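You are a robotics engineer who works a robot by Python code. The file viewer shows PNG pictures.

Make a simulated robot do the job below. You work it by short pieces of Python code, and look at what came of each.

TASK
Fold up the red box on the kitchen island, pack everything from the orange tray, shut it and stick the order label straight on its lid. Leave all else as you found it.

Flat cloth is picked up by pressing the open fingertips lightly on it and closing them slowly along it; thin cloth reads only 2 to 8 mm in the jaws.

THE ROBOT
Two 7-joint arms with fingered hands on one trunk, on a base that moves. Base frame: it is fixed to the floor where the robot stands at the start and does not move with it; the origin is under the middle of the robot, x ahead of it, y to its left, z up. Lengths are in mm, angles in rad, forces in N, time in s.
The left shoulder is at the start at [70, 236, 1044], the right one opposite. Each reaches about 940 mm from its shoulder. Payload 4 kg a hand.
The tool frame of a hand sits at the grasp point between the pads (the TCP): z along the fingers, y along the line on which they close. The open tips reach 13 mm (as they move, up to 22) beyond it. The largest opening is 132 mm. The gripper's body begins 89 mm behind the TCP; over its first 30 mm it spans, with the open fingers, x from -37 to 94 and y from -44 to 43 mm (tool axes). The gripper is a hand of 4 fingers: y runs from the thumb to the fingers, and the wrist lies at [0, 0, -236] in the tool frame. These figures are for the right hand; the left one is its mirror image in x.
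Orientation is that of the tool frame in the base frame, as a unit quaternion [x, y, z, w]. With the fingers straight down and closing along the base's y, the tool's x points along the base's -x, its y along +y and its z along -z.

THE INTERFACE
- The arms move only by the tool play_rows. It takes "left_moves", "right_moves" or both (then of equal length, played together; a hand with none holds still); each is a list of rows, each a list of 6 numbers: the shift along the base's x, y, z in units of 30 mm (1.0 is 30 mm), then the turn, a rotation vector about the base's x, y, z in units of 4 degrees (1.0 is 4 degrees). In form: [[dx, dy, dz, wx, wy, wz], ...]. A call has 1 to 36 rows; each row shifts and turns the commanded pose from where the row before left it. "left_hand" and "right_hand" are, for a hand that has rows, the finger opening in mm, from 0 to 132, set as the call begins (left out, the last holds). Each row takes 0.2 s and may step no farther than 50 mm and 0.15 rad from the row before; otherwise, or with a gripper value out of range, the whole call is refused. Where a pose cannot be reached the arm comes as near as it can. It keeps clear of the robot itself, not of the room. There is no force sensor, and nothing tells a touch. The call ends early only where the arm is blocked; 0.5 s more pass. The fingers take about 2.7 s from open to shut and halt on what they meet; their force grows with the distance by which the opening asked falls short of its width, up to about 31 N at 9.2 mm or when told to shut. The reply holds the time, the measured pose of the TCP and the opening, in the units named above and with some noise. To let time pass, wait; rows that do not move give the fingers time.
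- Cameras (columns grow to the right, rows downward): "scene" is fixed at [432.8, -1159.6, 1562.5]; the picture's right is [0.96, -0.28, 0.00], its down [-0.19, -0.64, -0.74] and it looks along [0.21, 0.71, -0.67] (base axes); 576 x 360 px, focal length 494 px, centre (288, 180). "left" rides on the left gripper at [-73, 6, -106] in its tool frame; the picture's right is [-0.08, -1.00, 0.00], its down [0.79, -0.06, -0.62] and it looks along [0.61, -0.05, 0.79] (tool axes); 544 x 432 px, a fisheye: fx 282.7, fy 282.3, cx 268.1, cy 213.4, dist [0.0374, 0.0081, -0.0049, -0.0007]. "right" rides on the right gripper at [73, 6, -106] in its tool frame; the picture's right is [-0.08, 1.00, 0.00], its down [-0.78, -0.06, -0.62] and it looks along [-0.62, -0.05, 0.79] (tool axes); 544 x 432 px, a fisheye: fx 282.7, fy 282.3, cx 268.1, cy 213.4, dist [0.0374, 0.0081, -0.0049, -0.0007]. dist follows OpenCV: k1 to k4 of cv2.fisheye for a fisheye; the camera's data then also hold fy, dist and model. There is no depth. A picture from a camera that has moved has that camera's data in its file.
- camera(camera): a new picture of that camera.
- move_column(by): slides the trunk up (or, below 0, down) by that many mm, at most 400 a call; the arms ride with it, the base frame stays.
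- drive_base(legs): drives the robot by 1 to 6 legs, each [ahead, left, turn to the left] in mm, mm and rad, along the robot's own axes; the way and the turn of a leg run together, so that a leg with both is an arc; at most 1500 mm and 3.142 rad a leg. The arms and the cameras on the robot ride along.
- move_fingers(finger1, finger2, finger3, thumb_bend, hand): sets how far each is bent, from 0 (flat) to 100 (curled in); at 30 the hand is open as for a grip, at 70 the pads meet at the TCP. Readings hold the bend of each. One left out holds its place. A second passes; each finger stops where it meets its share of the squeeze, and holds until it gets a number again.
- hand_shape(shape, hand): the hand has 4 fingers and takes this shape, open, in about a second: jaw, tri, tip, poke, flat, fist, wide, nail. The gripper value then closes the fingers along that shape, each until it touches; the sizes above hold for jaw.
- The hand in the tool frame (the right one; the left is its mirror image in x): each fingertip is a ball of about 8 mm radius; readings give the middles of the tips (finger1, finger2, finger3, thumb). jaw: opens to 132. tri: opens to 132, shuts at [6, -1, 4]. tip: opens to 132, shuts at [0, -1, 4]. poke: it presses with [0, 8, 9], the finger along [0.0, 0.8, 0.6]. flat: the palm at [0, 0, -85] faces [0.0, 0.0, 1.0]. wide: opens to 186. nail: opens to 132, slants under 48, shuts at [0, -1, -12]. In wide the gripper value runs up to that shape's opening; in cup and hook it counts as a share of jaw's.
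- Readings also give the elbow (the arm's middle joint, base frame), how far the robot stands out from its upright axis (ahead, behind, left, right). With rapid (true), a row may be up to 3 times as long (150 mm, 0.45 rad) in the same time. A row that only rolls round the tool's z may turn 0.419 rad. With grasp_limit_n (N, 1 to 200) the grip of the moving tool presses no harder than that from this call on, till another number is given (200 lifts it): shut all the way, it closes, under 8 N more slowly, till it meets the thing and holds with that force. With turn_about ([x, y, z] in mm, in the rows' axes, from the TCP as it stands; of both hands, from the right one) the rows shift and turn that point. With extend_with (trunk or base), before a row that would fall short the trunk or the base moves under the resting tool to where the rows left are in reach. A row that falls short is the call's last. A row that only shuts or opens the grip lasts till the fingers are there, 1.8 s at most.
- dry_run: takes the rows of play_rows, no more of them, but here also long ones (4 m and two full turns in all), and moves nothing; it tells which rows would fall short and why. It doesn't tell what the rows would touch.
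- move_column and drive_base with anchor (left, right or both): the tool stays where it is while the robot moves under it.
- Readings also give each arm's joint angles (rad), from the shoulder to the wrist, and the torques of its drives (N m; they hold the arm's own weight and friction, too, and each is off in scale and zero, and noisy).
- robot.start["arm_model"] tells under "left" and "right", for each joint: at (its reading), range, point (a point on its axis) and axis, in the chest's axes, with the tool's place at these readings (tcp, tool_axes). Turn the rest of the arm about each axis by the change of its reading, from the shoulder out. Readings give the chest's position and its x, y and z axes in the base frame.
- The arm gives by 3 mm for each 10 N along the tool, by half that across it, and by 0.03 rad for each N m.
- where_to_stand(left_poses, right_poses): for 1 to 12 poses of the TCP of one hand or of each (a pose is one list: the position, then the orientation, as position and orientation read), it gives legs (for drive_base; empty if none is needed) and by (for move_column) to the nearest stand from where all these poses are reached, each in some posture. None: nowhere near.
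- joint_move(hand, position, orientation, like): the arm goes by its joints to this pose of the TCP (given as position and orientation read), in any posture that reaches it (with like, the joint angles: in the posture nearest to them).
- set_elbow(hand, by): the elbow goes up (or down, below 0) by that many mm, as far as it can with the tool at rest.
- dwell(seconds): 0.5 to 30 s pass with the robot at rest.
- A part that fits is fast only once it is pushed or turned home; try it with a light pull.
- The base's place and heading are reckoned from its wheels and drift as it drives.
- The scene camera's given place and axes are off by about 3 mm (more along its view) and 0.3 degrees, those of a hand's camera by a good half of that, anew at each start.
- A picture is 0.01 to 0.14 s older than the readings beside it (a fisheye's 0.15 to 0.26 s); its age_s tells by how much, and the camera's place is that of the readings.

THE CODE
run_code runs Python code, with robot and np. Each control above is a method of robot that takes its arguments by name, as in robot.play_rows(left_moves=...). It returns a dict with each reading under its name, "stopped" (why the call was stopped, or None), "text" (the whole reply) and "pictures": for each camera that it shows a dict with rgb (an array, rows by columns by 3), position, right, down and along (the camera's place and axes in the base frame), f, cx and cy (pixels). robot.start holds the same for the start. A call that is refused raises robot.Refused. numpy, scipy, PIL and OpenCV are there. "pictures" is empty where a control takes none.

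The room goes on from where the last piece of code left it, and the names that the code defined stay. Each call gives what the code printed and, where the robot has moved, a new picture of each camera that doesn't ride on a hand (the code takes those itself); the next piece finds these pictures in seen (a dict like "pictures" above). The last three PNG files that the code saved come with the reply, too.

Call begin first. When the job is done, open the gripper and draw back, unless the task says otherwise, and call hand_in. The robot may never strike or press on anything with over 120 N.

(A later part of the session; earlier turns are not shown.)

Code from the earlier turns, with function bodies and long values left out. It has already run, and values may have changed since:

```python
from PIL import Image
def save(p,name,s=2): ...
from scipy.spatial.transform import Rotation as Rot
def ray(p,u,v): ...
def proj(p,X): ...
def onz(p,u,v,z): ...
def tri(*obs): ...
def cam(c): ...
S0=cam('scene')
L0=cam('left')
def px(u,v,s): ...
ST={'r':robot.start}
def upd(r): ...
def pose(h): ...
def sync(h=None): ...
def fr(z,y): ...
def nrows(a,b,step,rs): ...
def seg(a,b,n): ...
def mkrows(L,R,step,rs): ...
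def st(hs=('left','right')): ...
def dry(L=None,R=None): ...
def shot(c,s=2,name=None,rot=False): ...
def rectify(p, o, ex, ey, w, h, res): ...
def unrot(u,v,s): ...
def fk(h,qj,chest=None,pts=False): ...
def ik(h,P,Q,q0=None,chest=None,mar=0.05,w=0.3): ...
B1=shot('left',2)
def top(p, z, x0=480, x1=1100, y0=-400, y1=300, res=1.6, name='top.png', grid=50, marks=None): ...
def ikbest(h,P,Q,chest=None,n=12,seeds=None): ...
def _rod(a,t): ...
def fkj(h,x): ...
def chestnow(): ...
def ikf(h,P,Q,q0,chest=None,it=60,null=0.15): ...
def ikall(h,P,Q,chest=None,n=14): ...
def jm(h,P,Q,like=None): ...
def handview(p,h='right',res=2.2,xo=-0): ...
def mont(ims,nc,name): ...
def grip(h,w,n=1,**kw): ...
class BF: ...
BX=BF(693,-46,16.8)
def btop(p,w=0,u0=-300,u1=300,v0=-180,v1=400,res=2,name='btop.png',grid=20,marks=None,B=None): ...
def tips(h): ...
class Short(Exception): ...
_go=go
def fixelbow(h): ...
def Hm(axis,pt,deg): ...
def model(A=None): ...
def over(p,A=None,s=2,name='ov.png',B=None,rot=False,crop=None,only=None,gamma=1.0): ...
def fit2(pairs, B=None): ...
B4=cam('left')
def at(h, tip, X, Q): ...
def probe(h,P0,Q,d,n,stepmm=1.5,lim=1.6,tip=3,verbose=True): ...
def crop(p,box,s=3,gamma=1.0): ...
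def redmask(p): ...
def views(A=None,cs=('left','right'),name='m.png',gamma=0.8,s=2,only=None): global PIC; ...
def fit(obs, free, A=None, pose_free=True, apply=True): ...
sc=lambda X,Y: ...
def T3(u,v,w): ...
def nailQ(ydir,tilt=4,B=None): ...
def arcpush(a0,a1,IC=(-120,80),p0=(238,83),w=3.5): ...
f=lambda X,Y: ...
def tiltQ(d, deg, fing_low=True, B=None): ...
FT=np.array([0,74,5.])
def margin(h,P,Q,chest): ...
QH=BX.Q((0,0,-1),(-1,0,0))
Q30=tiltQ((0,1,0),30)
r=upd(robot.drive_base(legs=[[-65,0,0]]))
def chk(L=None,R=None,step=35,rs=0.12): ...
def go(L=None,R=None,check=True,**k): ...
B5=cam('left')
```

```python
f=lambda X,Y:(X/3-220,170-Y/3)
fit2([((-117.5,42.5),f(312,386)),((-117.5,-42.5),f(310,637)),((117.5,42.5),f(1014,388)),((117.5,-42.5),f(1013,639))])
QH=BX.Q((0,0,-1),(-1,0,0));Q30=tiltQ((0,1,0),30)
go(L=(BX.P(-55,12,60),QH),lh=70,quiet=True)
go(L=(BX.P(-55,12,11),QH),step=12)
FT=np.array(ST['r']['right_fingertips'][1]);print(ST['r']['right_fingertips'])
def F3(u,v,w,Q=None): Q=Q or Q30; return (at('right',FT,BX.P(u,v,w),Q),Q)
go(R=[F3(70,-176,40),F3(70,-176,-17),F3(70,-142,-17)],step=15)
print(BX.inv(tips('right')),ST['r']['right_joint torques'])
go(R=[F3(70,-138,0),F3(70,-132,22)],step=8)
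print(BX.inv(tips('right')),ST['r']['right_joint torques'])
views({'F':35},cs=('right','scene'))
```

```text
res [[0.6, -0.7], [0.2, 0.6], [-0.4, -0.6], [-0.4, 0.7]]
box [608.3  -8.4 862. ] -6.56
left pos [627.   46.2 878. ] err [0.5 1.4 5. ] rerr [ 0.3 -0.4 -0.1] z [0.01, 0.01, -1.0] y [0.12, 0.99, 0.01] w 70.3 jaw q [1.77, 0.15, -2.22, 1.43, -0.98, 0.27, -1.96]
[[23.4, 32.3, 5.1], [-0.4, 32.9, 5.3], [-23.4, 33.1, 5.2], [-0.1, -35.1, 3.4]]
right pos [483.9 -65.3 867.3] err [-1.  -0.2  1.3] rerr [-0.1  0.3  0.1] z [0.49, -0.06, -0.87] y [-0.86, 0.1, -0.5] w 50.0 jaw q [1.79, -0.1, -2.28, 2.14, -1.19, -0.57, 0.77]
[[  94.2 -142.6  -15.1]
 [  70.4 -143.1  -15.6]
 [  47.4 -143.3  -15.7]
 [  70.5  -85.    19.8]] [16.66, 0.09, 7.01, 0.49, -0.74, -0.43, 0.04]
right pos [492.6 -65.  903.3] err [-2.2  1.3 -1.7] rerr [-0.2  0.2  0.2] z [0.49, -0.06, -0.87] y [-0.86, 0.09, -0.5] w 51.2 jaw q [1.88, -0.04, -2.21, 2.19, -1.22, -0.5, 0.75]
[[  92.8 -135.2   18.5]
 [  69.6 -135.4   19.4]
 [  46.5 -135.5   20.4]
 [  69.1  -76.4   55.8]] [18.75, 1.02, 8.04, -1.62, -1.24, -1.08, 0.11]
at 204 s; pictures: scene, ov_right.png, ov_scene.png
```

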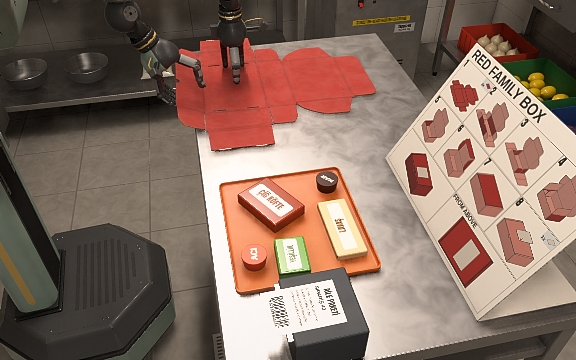

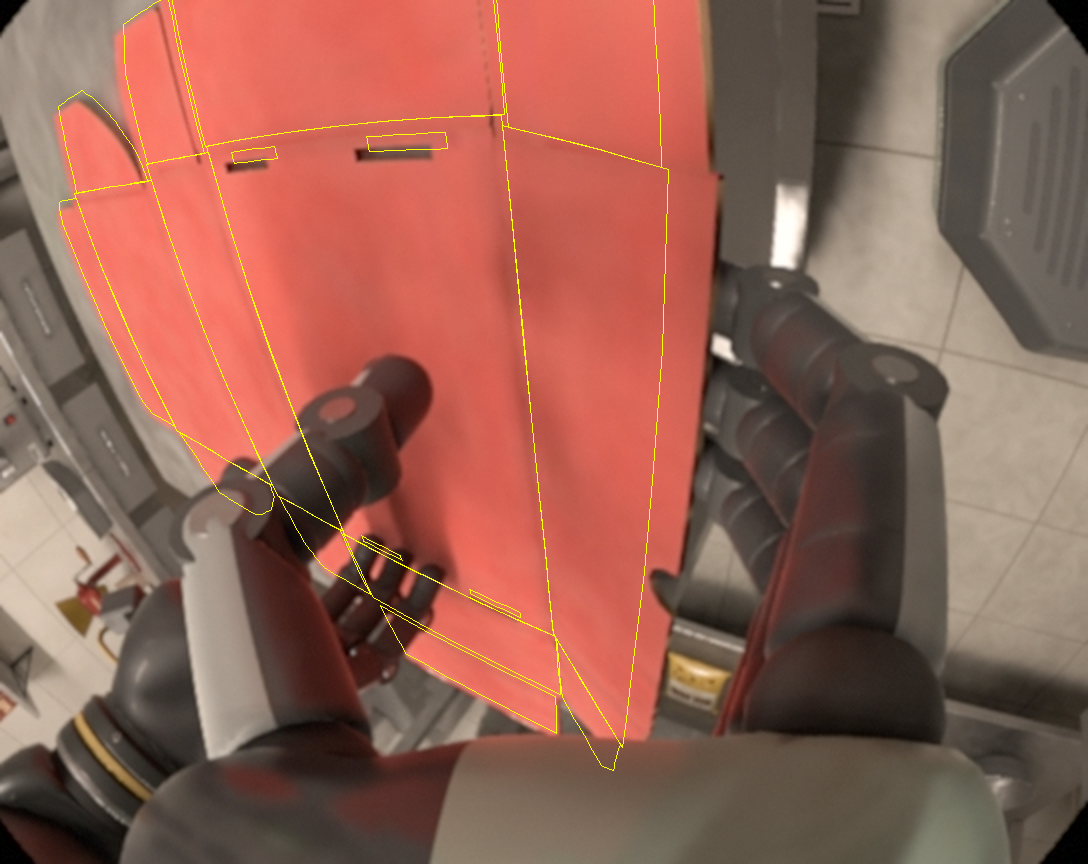

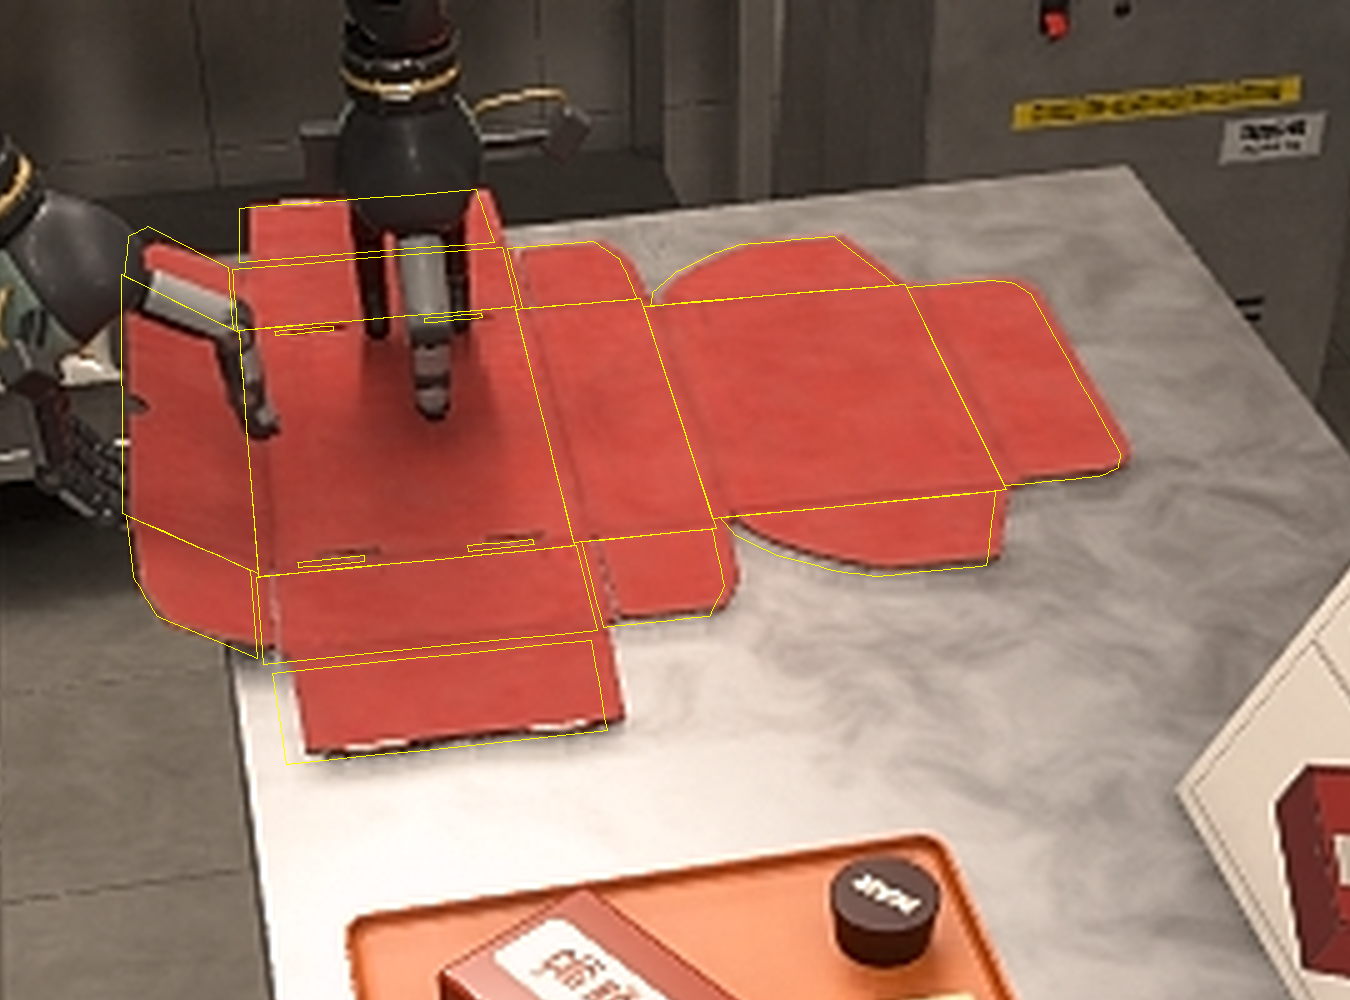

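```python
go(R=[F3(70,-140,-15)],step=10,quiet=True)
go(L=(BX.P(-40,15,30),QH),lh=110,quiet=True)
grip('left',110,3)
views({'F':10},cs=('right',))
go(L=(BX.P(-40,15,6),QH),step=8)
print(BX.inv(tips('left')),ST['r']['left_joint torques'])
```

```text
left pos [628.4  29.4 876.3] err [ 0.6 -0.2  8.3] rerr [ 0.3 -0.2  0. ] z [0.0, 0.01, -1.0] y [0.11, 0.99, 0.01] w 110.6 jaw q [1.76, 0.11, -2.21, 1.38, -0.99, 0.28, -1.96]
[[-104.2   39.1   10.6]
 [-103.7   15.7    9.9]
 [-103.8   -7.2    9.8]
 [  24.8   15.6   10.3]] [13.7, 1.18, 1.31, -1.88, 0.1, -0.6, 0.1]
at 209 s; pictures: scene, ov_right.png
```

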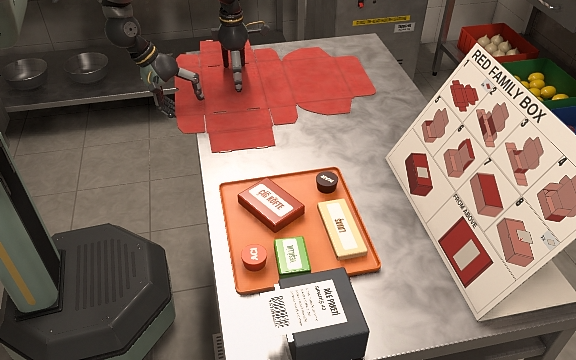

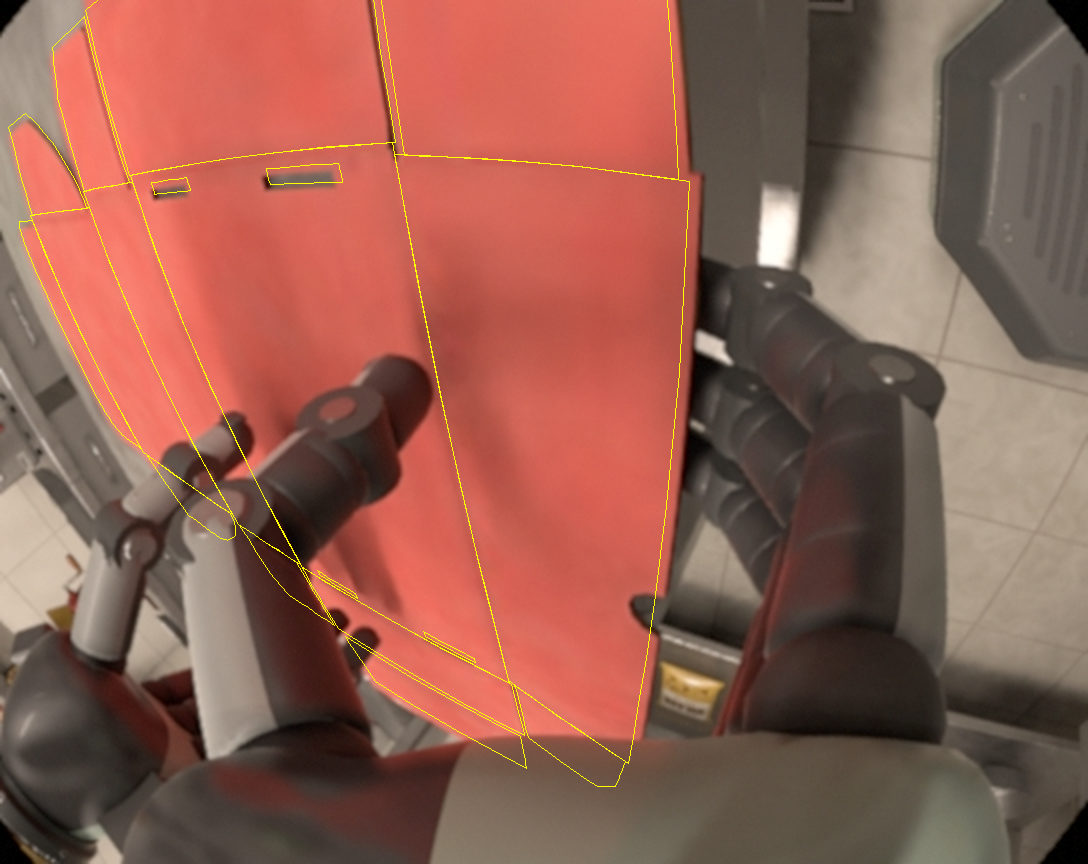

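```python
def wallpt(th,r,off=10):
    a=np.radians(th); return -r*np.cos(a)-off*np.sin(a), r*np.sin(a)-off*np.cos(a)   # along inward axis from hinge, height
def Fpath(ths,r=55,u=70): return [F3(u,-79+wallpt(th,r)[0],wallpt(th,r)[1]) for th in ths]
go(R=Fpath([10,25,40,55,70,85]),step=8)
print(BX.inv(tips('right'))[1],ST['r']['right_joint torques'])
go(R=Fpath([100,115]),step=6)
print(BX.inv(tips('right'))[1],ST['r']['right_joint torques'])
views({'F':115},cs=('scene',)); im1=Image.open('ov_scene.png').copy()
go(R=Fpath([100,85,70]),step=8)
views({'F':90},cs=('scene','right','left'))
im1.save('ov_left.png')
```

```text
right pos [530.8 -68.9 938.5] err [-2.   1.7  1.5] rerr [-0.1  0.3  0.2] z [0.49, -0.06, -0.87] y [-0.86, 0.09, -0.5] w 49.8 jaw q [1.95, 0.06, -2.17, 2.15, -1.18, -0.41, 0.58]
[ 68.8 -95.6  56.1] [20.49, 2.21, 8.17, -2.48, -1.25, -1.45, 0.05]
right pos [558.9 -72.4 938.3] err [-2.7  1.5  1.2] rerr [0.1 0.4 0.1] z [0.49, -0.06, -0.87] y [-0.86, 0.1, -0.49] w 49.8 jaw q [1.96, 0.1, -2.19, 2.08, -1.12, -0.39, 0.46]
[ 68.4 -67.6  56.3] [19.56, 2.51, 6.9, -3.01, -1.14, -1.23, -0.03]
right pos [518.9 -68.2 932.1] err [-0.5  0.9  0.8] rerr [-0.2  0.2  0.1] z [0.49, -0.06, -0.87] y [-0.86, 0.1, -0.5] w 50.2 jaw q [1.94, 0.04, -2.17, 2.18, -1.19, -0.43, 0.63]
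at 216 s; pictures: scene, ov_scene.png, ov_right.png, ov_left.png
```

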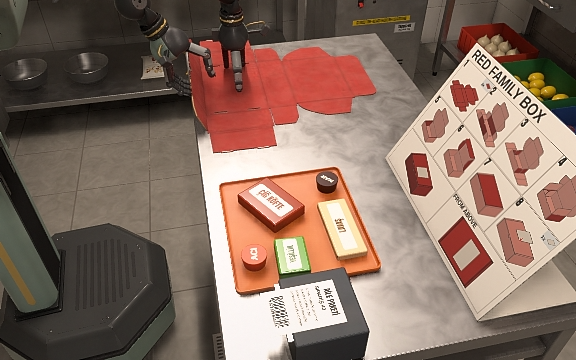

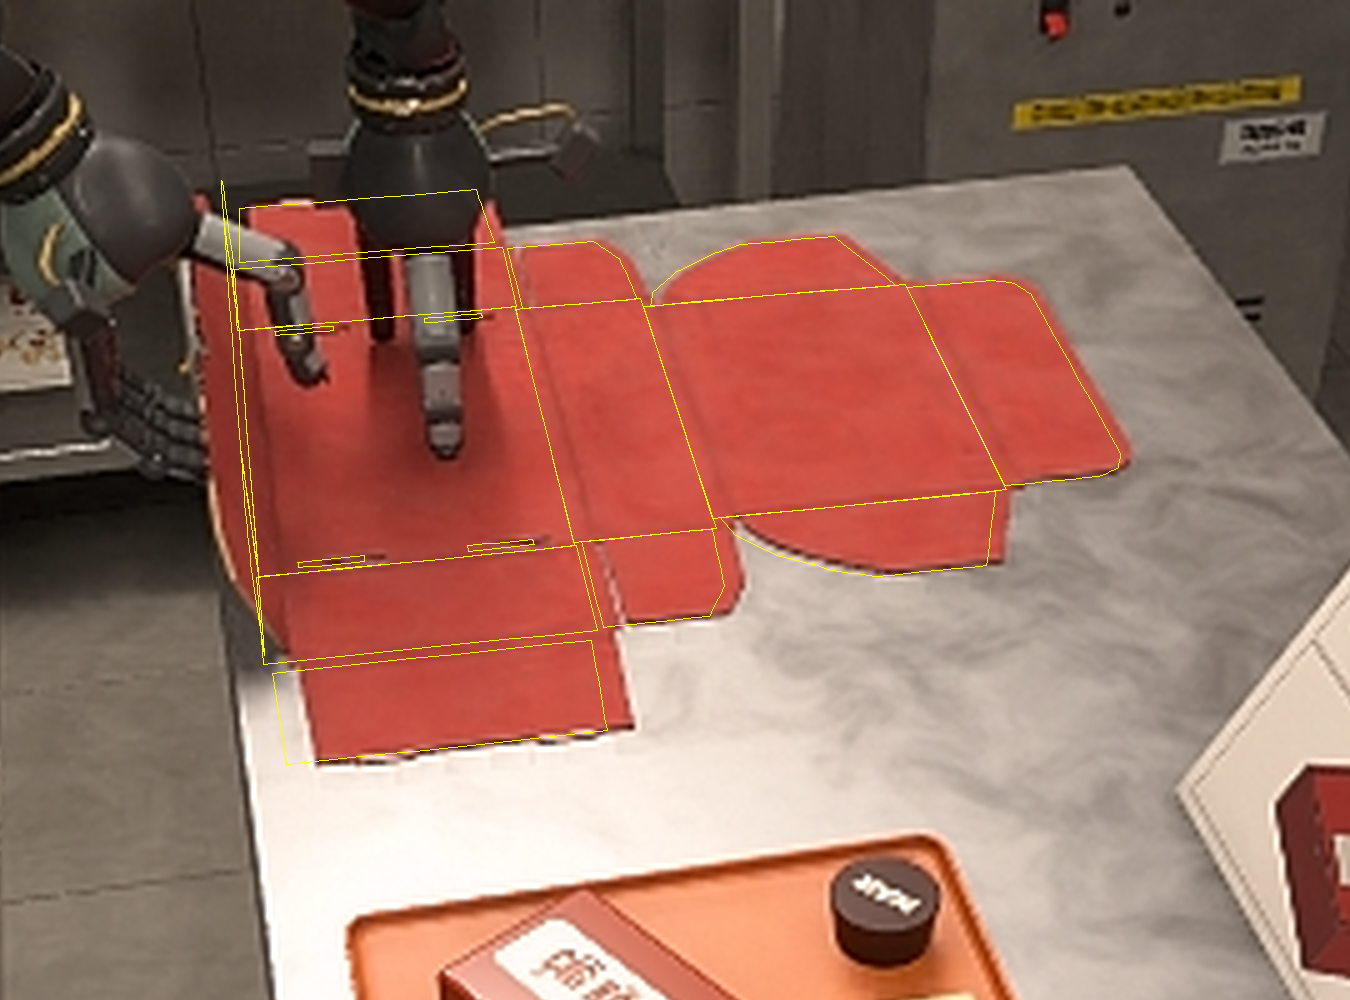

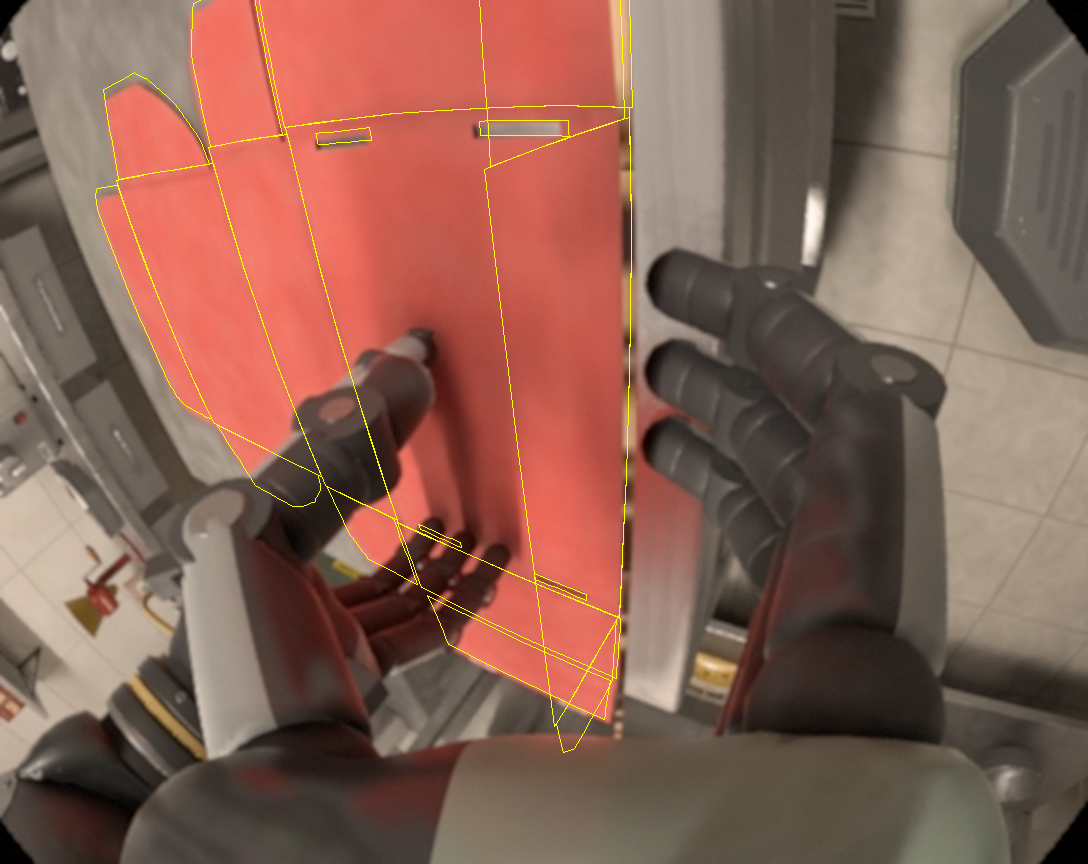

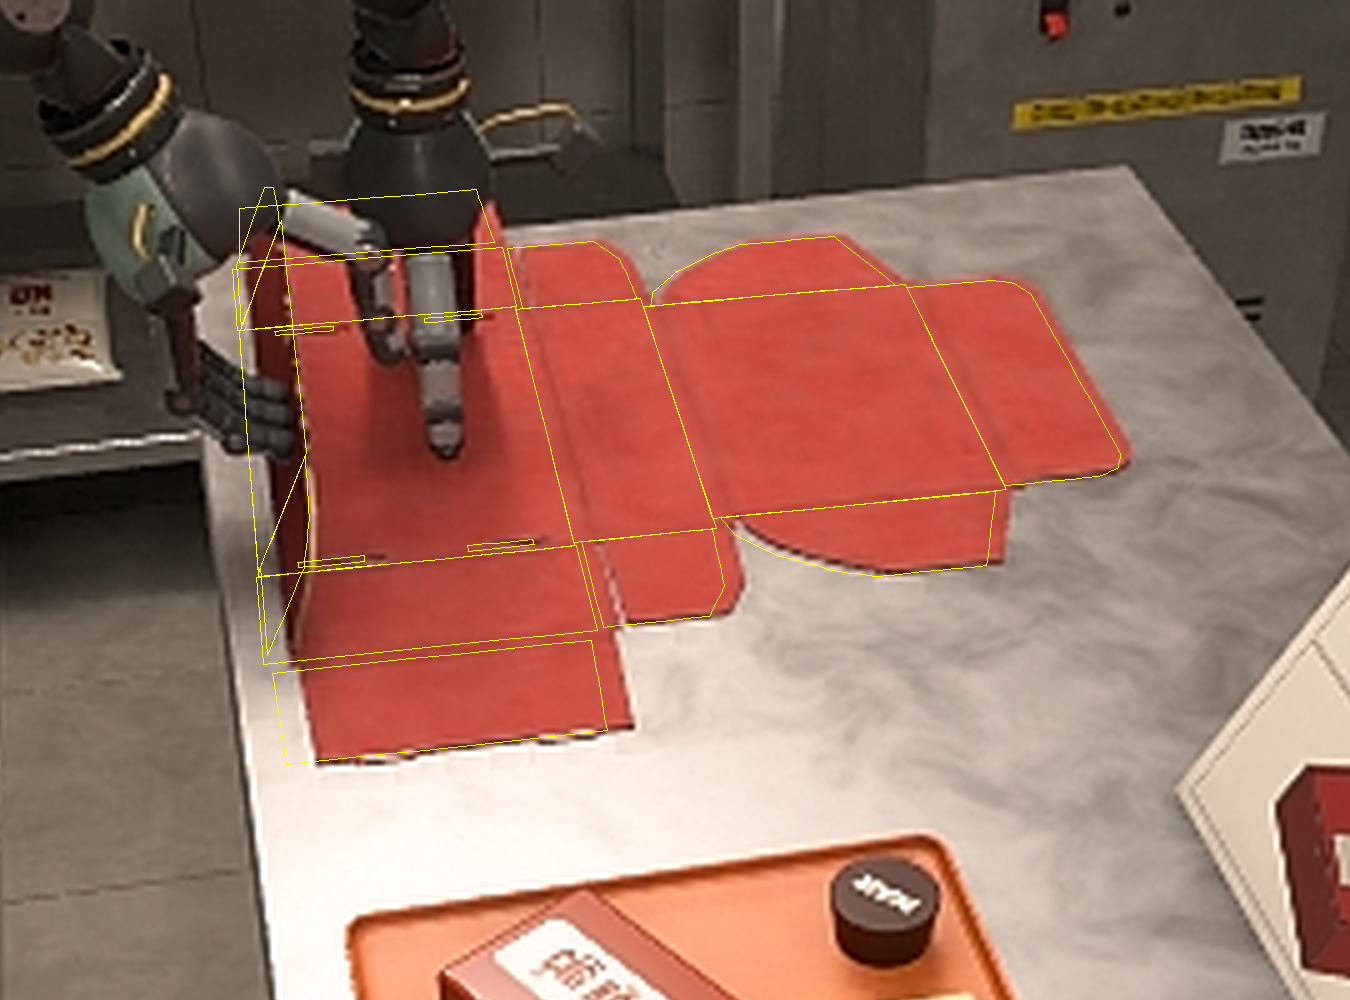

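```python
go(L=[(BX.P(-40,15,25),QH),(BX.P(-40,32,25),QH)],quiet=True)
go(L=(BX.P(-40,32,6),QH),step=8,quiet=True)
BX.set(*BX.P(0,2)[:2],BX.deg+0.6)
go(R=Fpath([85,100,115,128,138]),step=8)
print(BX.inv(tips('right'))[1],ST['r']['right_joint torques'])
upd(robot.dwell(seconds=4))
print(BX.inv(tips('right'))[1],ST['r']['right_joint torques'])
SA=cam('scene');RA=cam('right')
go(R=Fpath([120,100,85,70]),step=8)
SB=cam('scene');RB=cam('right')
mont([over(SA,{'F':135},s=5,crop=(150,20,300,170),name=None),over(SB,{'F':90},s=5,crop=(150,20,300,170),name=None)],2,'m.png')
over(RA,{'F':135},name='a.png');_=over(RB,{'F':90},name='b.png')
```

```text
right pos [581.7 -74.2 929.5] err [-2.4  2.8  2.2] rerr [-0.1  0.7  0.4] z [0.49, -0.05, -0.87] y [-0.87, 0.09, -0.49] w 50.3 jaw q [1.92, 0.13, -2.21, 2.01, -1.08, -0.39, 0.36]
[ 67.3 -47.5  47.6] [19.91, 1.97, 7.31, -3.78, -0.81, -1.64, 0.07]
[ 69.  -47.4  47.2] [19.27, 1.65, 7.27, -2.99, -0.7, -1.13, 0.05]
right pos [521.7 -68.6 931.7] err [-0.3  1.9  0.4] rerr [-0.2  0.2 -0. ] z [0.49, -0.06, -0.87] y [-0.86, 0.1, -0.5] w 50.2 jaw q [1.94, 0.04, -2.18, 2.17, -1.18, -0.43, 0.62]
at 227 s; pictures: scene, m.png, a.png, b.png
```

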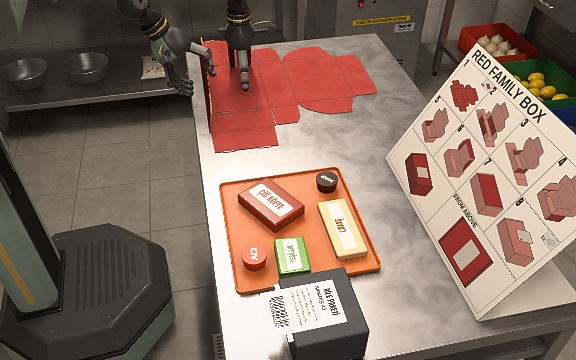

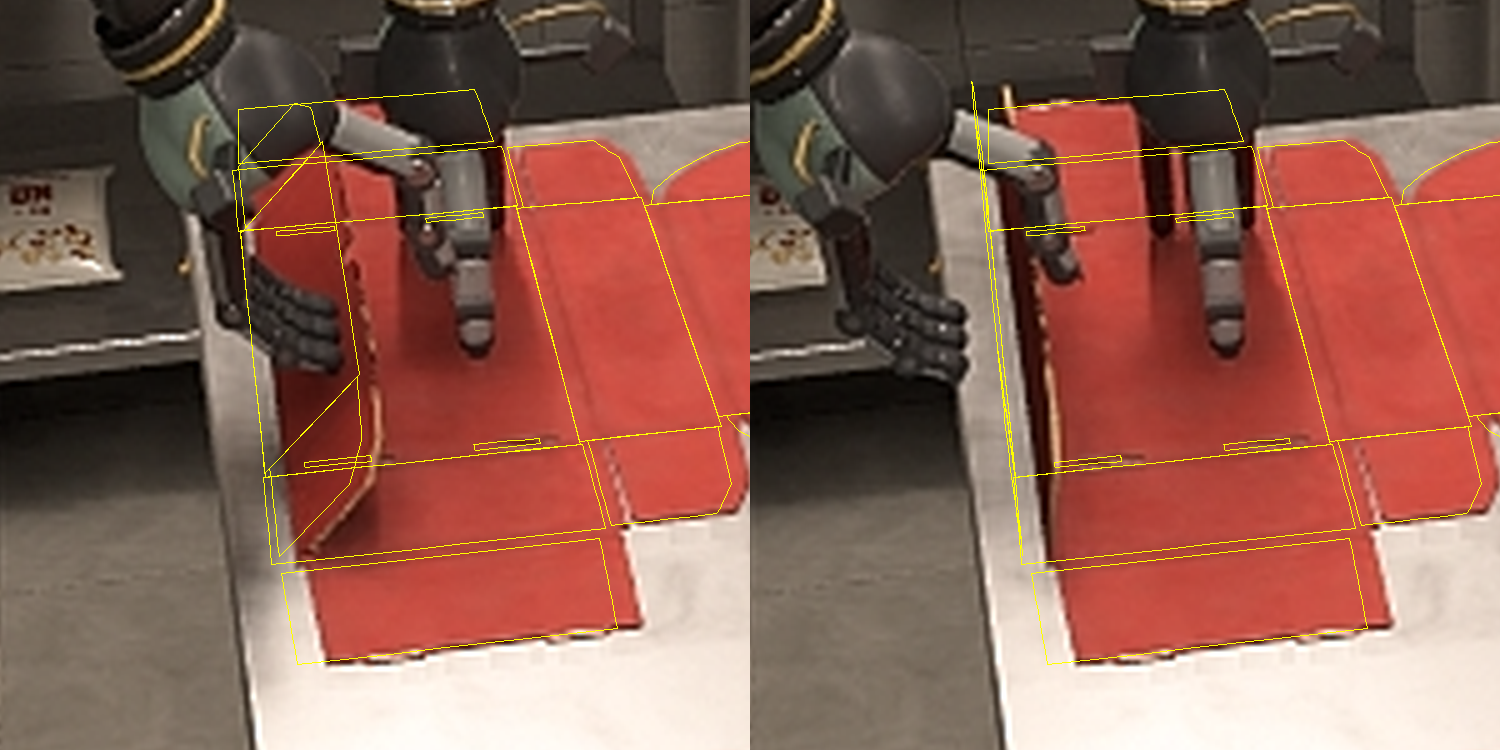

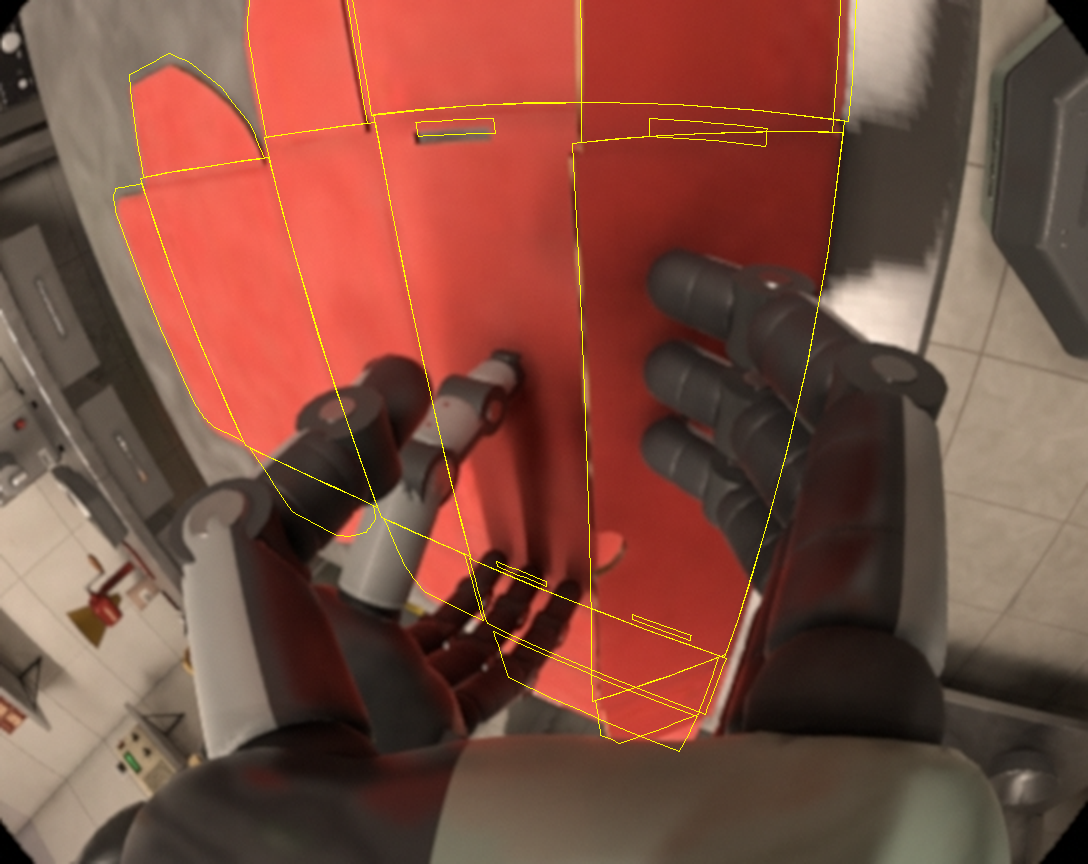

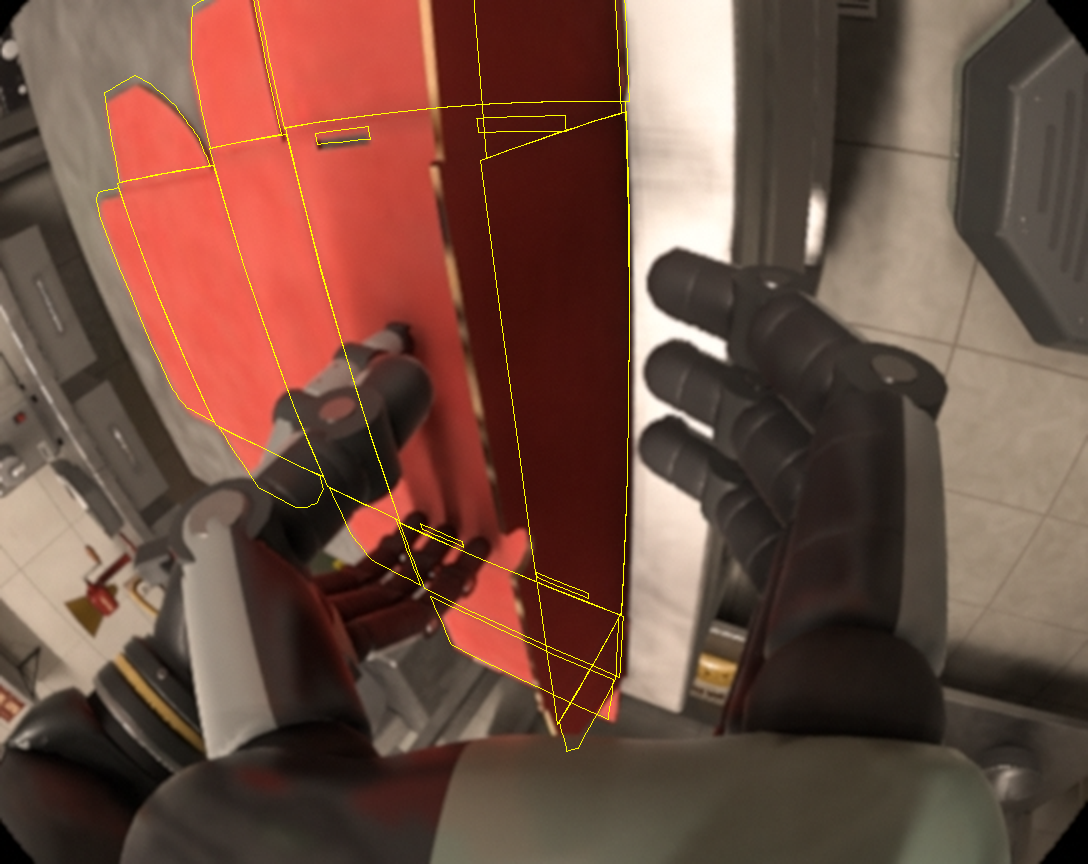

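```python
go(R=[F3(70,-112,100),(BX.P(230,-100,160),tiltQ((0,1,0),10))],quiet=True)
go(L=[(BX.P(-40,32,110),QH),(BX.P(-90,20,200),BX.Q((0,0.4,-1),(-1,0,0)))],lh=132)
B5=cam('left');_=btop(B5,res=3,name='b1.png',v0=-150,v1=190,u0=-300,u1=180)
def RX(th,v=40,u=-255,w=0):
    # left hand holding the left flap, base turned up about the back crease by th
    Rm=Rot.from_rotvec(-BX.u*np.radians(th));c=BX.P(0,79,0)
    return (c+Rm.apply(BX.P(u,v,w)-c),Rm*BX.Q((1,0,0),(0,0,1)))
for bx,bz in((55,1280),(55,1150),(55,1050),(120,1150)):
    ch=(np.array([bx,-27,bz]),np.eye(3))
    for sol in ikall('left',*RX(0),ch)[:3]:
        x=sol[1];out=[]
        for th in(0,45,90,140):
            x,e,m,el=ikf('left',*RX(th),x,ch);out.append((round(m,2),round(e)))
        print(bx,bz,np.round(sol[1],2).tolist(),sol[2],out,round(x[6],2))
```

```text
left pos [ 639.4   81.  1062.5] err [-0.2  2.2  0.5] rerr [-0.1  0.2 -0.1] z [0.37, -0.04, -0.93] y [0.11, 0.99, -0.0] w 131.0 jaw q [2.15, 0.43, -2.1, 1.91, -1.05, 0.04, -1.8]
55 1150 [1.12, 0.65, -1.63, 0.51, 0.01, 1.8, 1.1] [ 388.2  394.9 1020.6] [(np.float64(0.2), 0), (np.float64(0.22), 0), (np.float64(0.01), 6), (np.float64(0.0), 128)] 3.0
55 1050 [1.27, 0.86, -1.62, 0.89, 0.05, 1.64, 1.28] [360.2 454.  975.5] [(np.float64(0.36), 0), (np.float64(0.35), 0), (np.float64(0.24), 0), (np.float64(0.0), 88)] 3.0
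120 1150 [1.14, 0.93, -1.66, 1.01, -0.25, 1.59, 0.81] [ 397.   470.6 1051. ] [(np.float64(0.42), 0), (np.float64(0.43), 0), (np.float64(0.36), 0), (np.float64(0.08), 0)] 2.92
120 1150 [1.03, 0.91, -1.64, 0.97, 0.5, 1.6, 1.48] [ 389.5  466.  1026.5] [(np.float64(0.42), 0), (np.float64(0.43), 0), (np.float64(0.36), 0), (np.float64(0.08), 0)] 2.92
at 231 s; pictures: scene, b1.png
```

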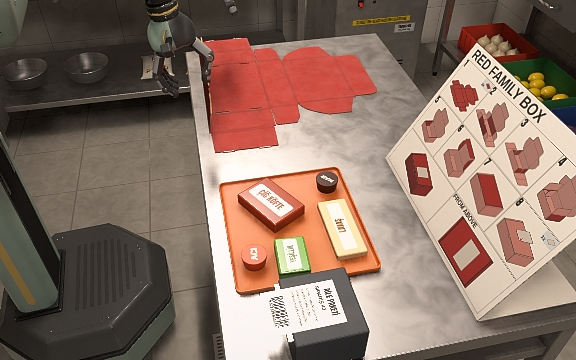

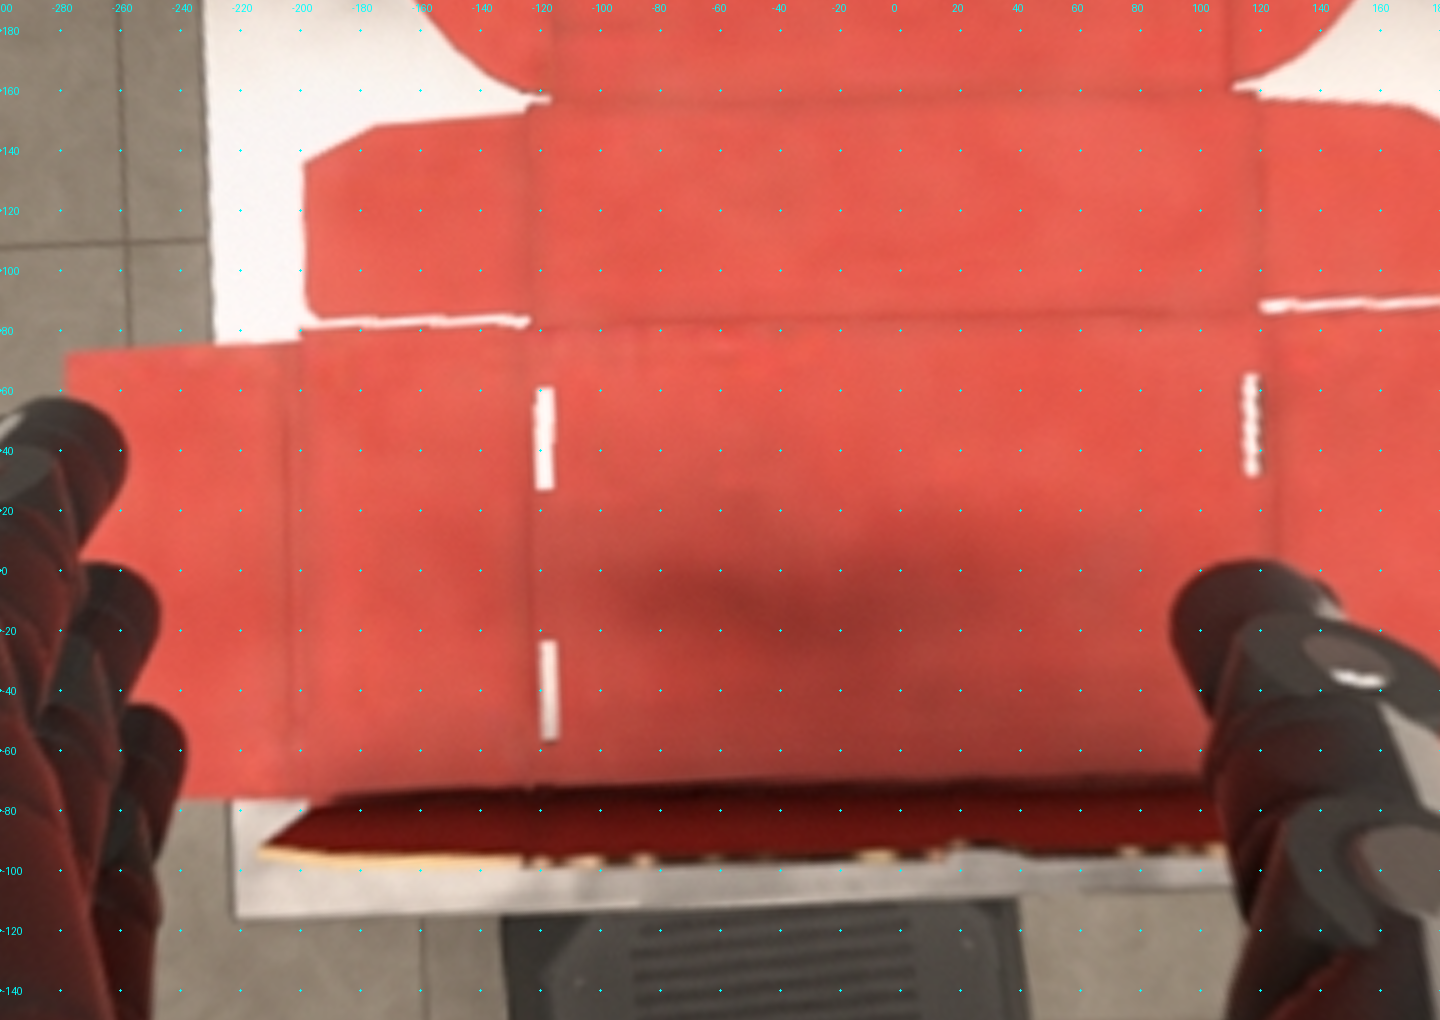

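```python
f=lambda X,Y:(X/3-300,190-Y/3)
fit2([((-117.5,42.5),f(544,438)),((-117.5,-42.5),f(549,691)),((117.5,42.5),f(1252,425))])
def RX(th,v=38,u=-257,w=0):
    Rm=Rot.from_rotvec(-BX.u*np.radians(th));c=BX.P(0,79,0)
    return (c+Rm.apply(BX.P(u,v,w)-c),Rm*BX.Q((1,0,0),(0,0,-1)))
for bx,by,bz in((120,-27,1150),(120,-27,1080),(120,80,1150),(55,80,1080),(120,80,1080)):
    ch=(np.array([bx,by,bz]),np.eye(3))
    for sol in ikall('left',*RX(0),ch)[:2]:
        x=sol[1];out=[]
        for th in(0,45,90,150):
            x,e,m,el=ikf('left',*RX(th),x,ch);out.append((round(float(m),2),round(e)))
        print(bx,by,bz,np.round(sol[1],2).tolist(),sol[2],out,np.round(x,2).tolist())
_=shot('scene',2)
```

```text
res [[-0.4, -0.4], [-0.2, 0.3], [0.6, 0.1]]
box [614.1  -9.  862. ] -5.01
120 -27 1150 [1.09, 0.96, -1.65, 1.05, 0.03, 1.56, -2.09] [ 385.2  477.5 1045.4] [(0.44, 0), (0.45, 0), (0.4, 0), (0.26, 0)] [1.15, 0.69, -1.62, 0.59, 0.01, 1.75, 0.61]
120 -27 1150 [1.04, 0.94, -1.65, 1.01, 0.42, 1.58, -1.75] [ 384.   473.1 1032.5] [(0.44, 0), (0.45, 0), (0.4, 0), (0.26, 0)] [1.15, 0.69, -1.62, 0.59, 0.01, 1.75, 0.61]
120 -27 1080 [1.22, 1.07, -1.63, 1.22, -0.09, 1.5, -2.07] [ 368.3  500.2 1011.1] [(0.5, 0), (0.5, 0), (0.46, 0), (0.36, 0)] [1.28, 0.83, -1.63, 0.84, -0.1, 1.64, 0.61]
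120 -27 1080 [1.19, 1.05, -1.71, 1.19, 0.46, 1.51, -1.62] [ 370.7  496.3 1001.8] [(0.5, 0), (0.5, 0), (0.46, 0), (0.36, 0)] [1.28, 0.83, -1.63, 0.84, -0.1, 1.64, 0.61]
120 80 1150 [1.14, 0.91, -1.75, 1.26, 0.23, 1.29, -1.93] [ 400.9  571.8 1044.6] [(0.71, 0), (0.72, 0), (0.68, 0), (0.57, 0)] [1.17, 0.69, -1.57, 0.89, -0.3, 1.44, 0.36]
120 80 1150 [1.08, 0.91, -1.59, 1.27, -0.13, 1.29, -2.19] [ 395.9  573.1 1037.9] [(0.71, 0), (0.72, 0), (0.68, 0), (0.57, 0)] [1.17, 0.69, -1.57, 0.89, -0.3, 1.44, 0.36]
55 80 1080 [1.23, 0.82, -1.62, 1.1, -0.01, 1.37, -1.96] [367.  549.6 992.4] [(0.64, 0), (0.64, 0), (0.57, 0), (0.4, 0)] [1.28, 0.51, -1.6, 0.56, -0.01, 1.61, 0.74]
55 80 1080 [1.37, 0.51, -1.71, 0.58, -1.44, 1.67, 3.0] [ 433.6  459.1 1012.7] [(0.0, 0), (0.0, 154), (0.0, 360), (0.4, 0)] [1.28, 0.51, -1.6, 0.56, 0.01, 1.61, 0.75]
120 80 1080 [1.19, 1.01, -1.59, 1.42, -0.08, 1.24, -2.04] [ 383.5  594.3 1000.4] [(0.77, 0), (0.78, 0), (0.74, 0), (0.64, 0)] [1.25, 0.78, -1.49, 1.06, -0.41, 1.36, 0.39]
120 80 1080 [1.32, 0.98, -1.89, 1.4, 0.4, 1.23, -1.72] [ 395.5  589.9 1017.7] [(0.77, 0), (0.77, 0), (0.74, 0), (0.64, 0)] [1.25, 0.78, -1.49, 1.06, -0.41, 1.36, 0.39]
at 231 s; pictures: scene.png
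```

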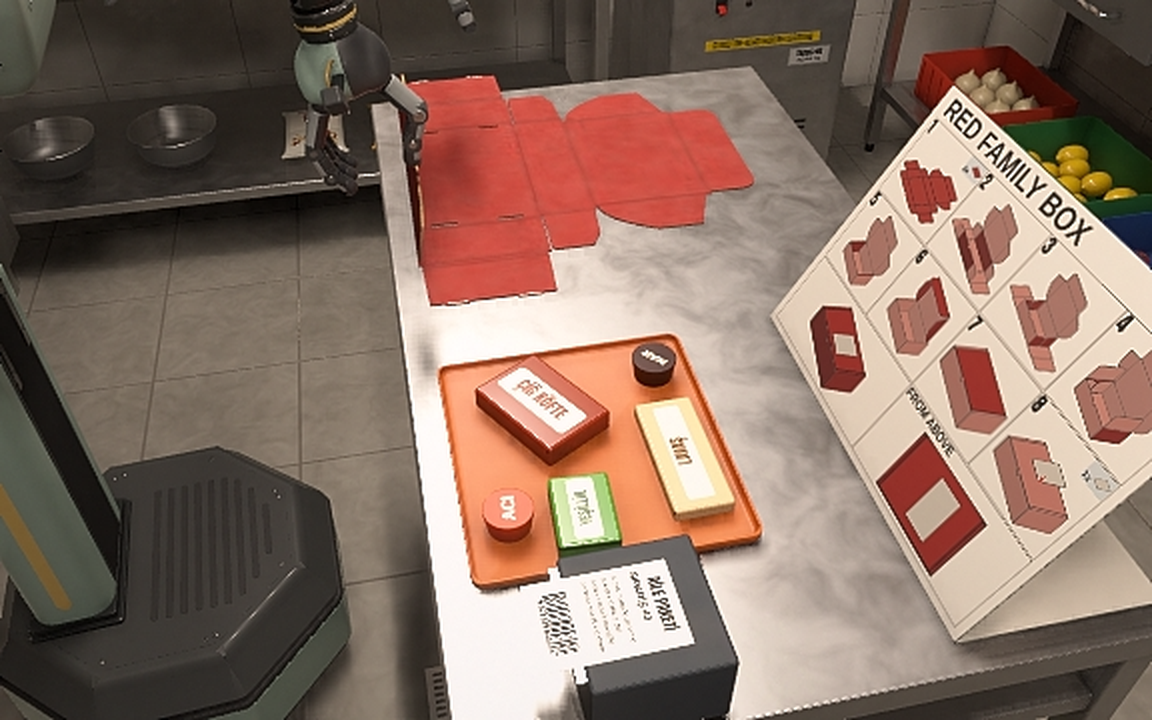

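```python
QO=fr([0,1,-0.25],[1,0,0])
print(QO.as_matrix()[:,0])
for Qx in (QO,fr([0,1,-0.25],[-1,0,0])):
    print(np.round(Qx.as_matrix()[:,0],2),[(round(m,2),np.round(x,2).tolist()) for m,x,el in ikall('right',[560,-330,1180],Qx)[:2]])
for p_,uv in((B1,(70,180)),(B4,(50,182))): print(onz(p_,*px(*uv,2),860))
print(tri((B1,*px(70,180,2)),(L0,*px(95,470,2))))
```

```text
[0.  0.2 1. ]
[0.  0.2 1. ] [(np.float64(0.57), [1.7, 1.36, -1.68, 1.55, -0.9, 1.29, 2.29]), (np.float64(0.3), [-0.85, 1.79, 0.66, 1.61, -0.29, 1.34, 2.69])]
[ 0.  -0.2 -1. ] [(np.float64(0.62), [1.75, 1.37, -1.75, 1.55, -0.85, 1.29, -0.82]), (np.float64(0.46), [-0.69, 1.86, 0.34, 1.62, 0.19, 1.34, -0.14])]
[895.1 402.4 860. ]
[825.  357.5 860. ]
(array([ 710.6, -139.1, 1339.2]), [47.4, 47.4])
at 231 s; pictures: none, as the robot has not moved
```

```python
print(onz(S0,*px(110,326,3),0),onz(S0,*px(110,326,3),250),onz(B1,*px(115,190,2),0))
QO=fr([0,1,-0.25],[1,0,0])
go(L=([560,230,1200],fr([0.3,0,-1],[0,1,0])))
_=shot('left',2)
jm('right',[540,-340,1170],QO,like=[1.7,1.36,-1.68,1.55,-0.9,1.29,2.29])
```

```text
[-261.3 1480.2    0. ] [-150.2 1057.8  250. ] [1148.1 1074.7    0. ]
left pos [ 558.4  232.5 1200.2] err [-1.6  2.5  0.2] rerr [ 0.  -0.1 -0.1] z [0.29, -0.0, -0.96] y [0.0, 1.0, 0.0] w 131.0 jaw q [2.56, 0.82, -2.11, 2.07, -1.35, 0.4, -1.97]
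right pos [ 540.4 -339.9 1169.7] err [ 0.4  0.1 -0.3] rerr [ 0.2 -0.2 -0. ] z [0.0, 0.97, -0.24] y [1.0, -0.0, 0.0] w 50.0 jaw q [1.66, 1.43, -1.64, 1.61, -0.92, 1.28, 2.25]
at 236 s; pictures: scene, left.png
```

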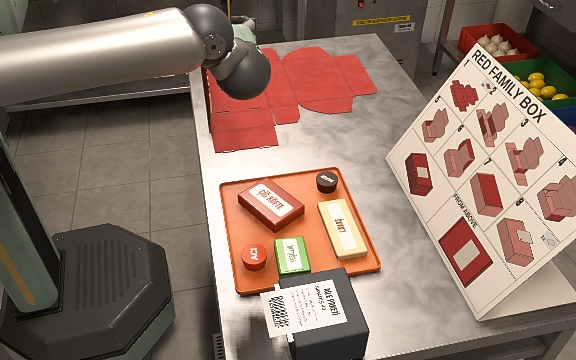

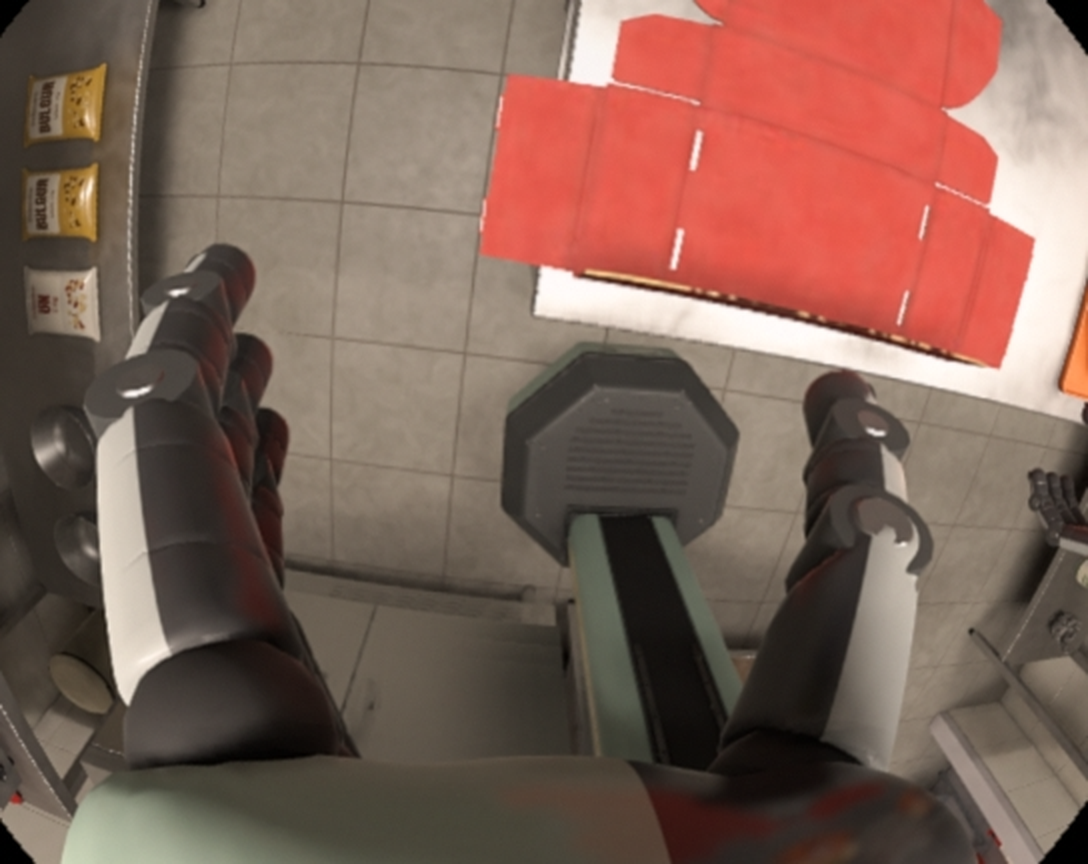

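```python
r=upd(robot.drive_base(legs=[[65,60,0]])); print(r['robot x, y, heading']); sync()
go(L=([640,300,1160],fr([0,-0.8,-1],[1,0,0])),quiet=True) if chk(L=([640,300,1160],fr([0,-0.8,-1],[1,0,0]))) else None
st()
```

```text
[119.3, 35.3, -0.002]
DRY: ['left hand would fall short: row 9, 10, 11, 12, 13, 14 (row 9: joint 3, 7 at its end (1 is at the shoulder); short by 2.0 mm and 0.052 rad; another posture of the arm reaches the last pose; with extend_with the robot looks for a place from which the rows are in reach)']
left pos [ 624.6  291.4 1199.7] err [0. 0. 0.] rerr [0. 0. 0.] z [0.29, 0.0, -0.96] y [-0.0, 1.0, 0.0] w 131.0 jaw q [2.56, 0.82, -2.11, 2.08, -1.35, 0.4, -1.97]
right pos [ 605.3 -278.1 1168.6] err [0. 0. 0.] rerr [0. 0. 0.] z [0.0, 0.97, -0.24] y [1.0, 0.0, 0.0] w 50.0 jaw q [1.66, 1.43, -1.64, 1.61, -0.93, 1.28, 2.25]
at 238 s; pictures: scene
```

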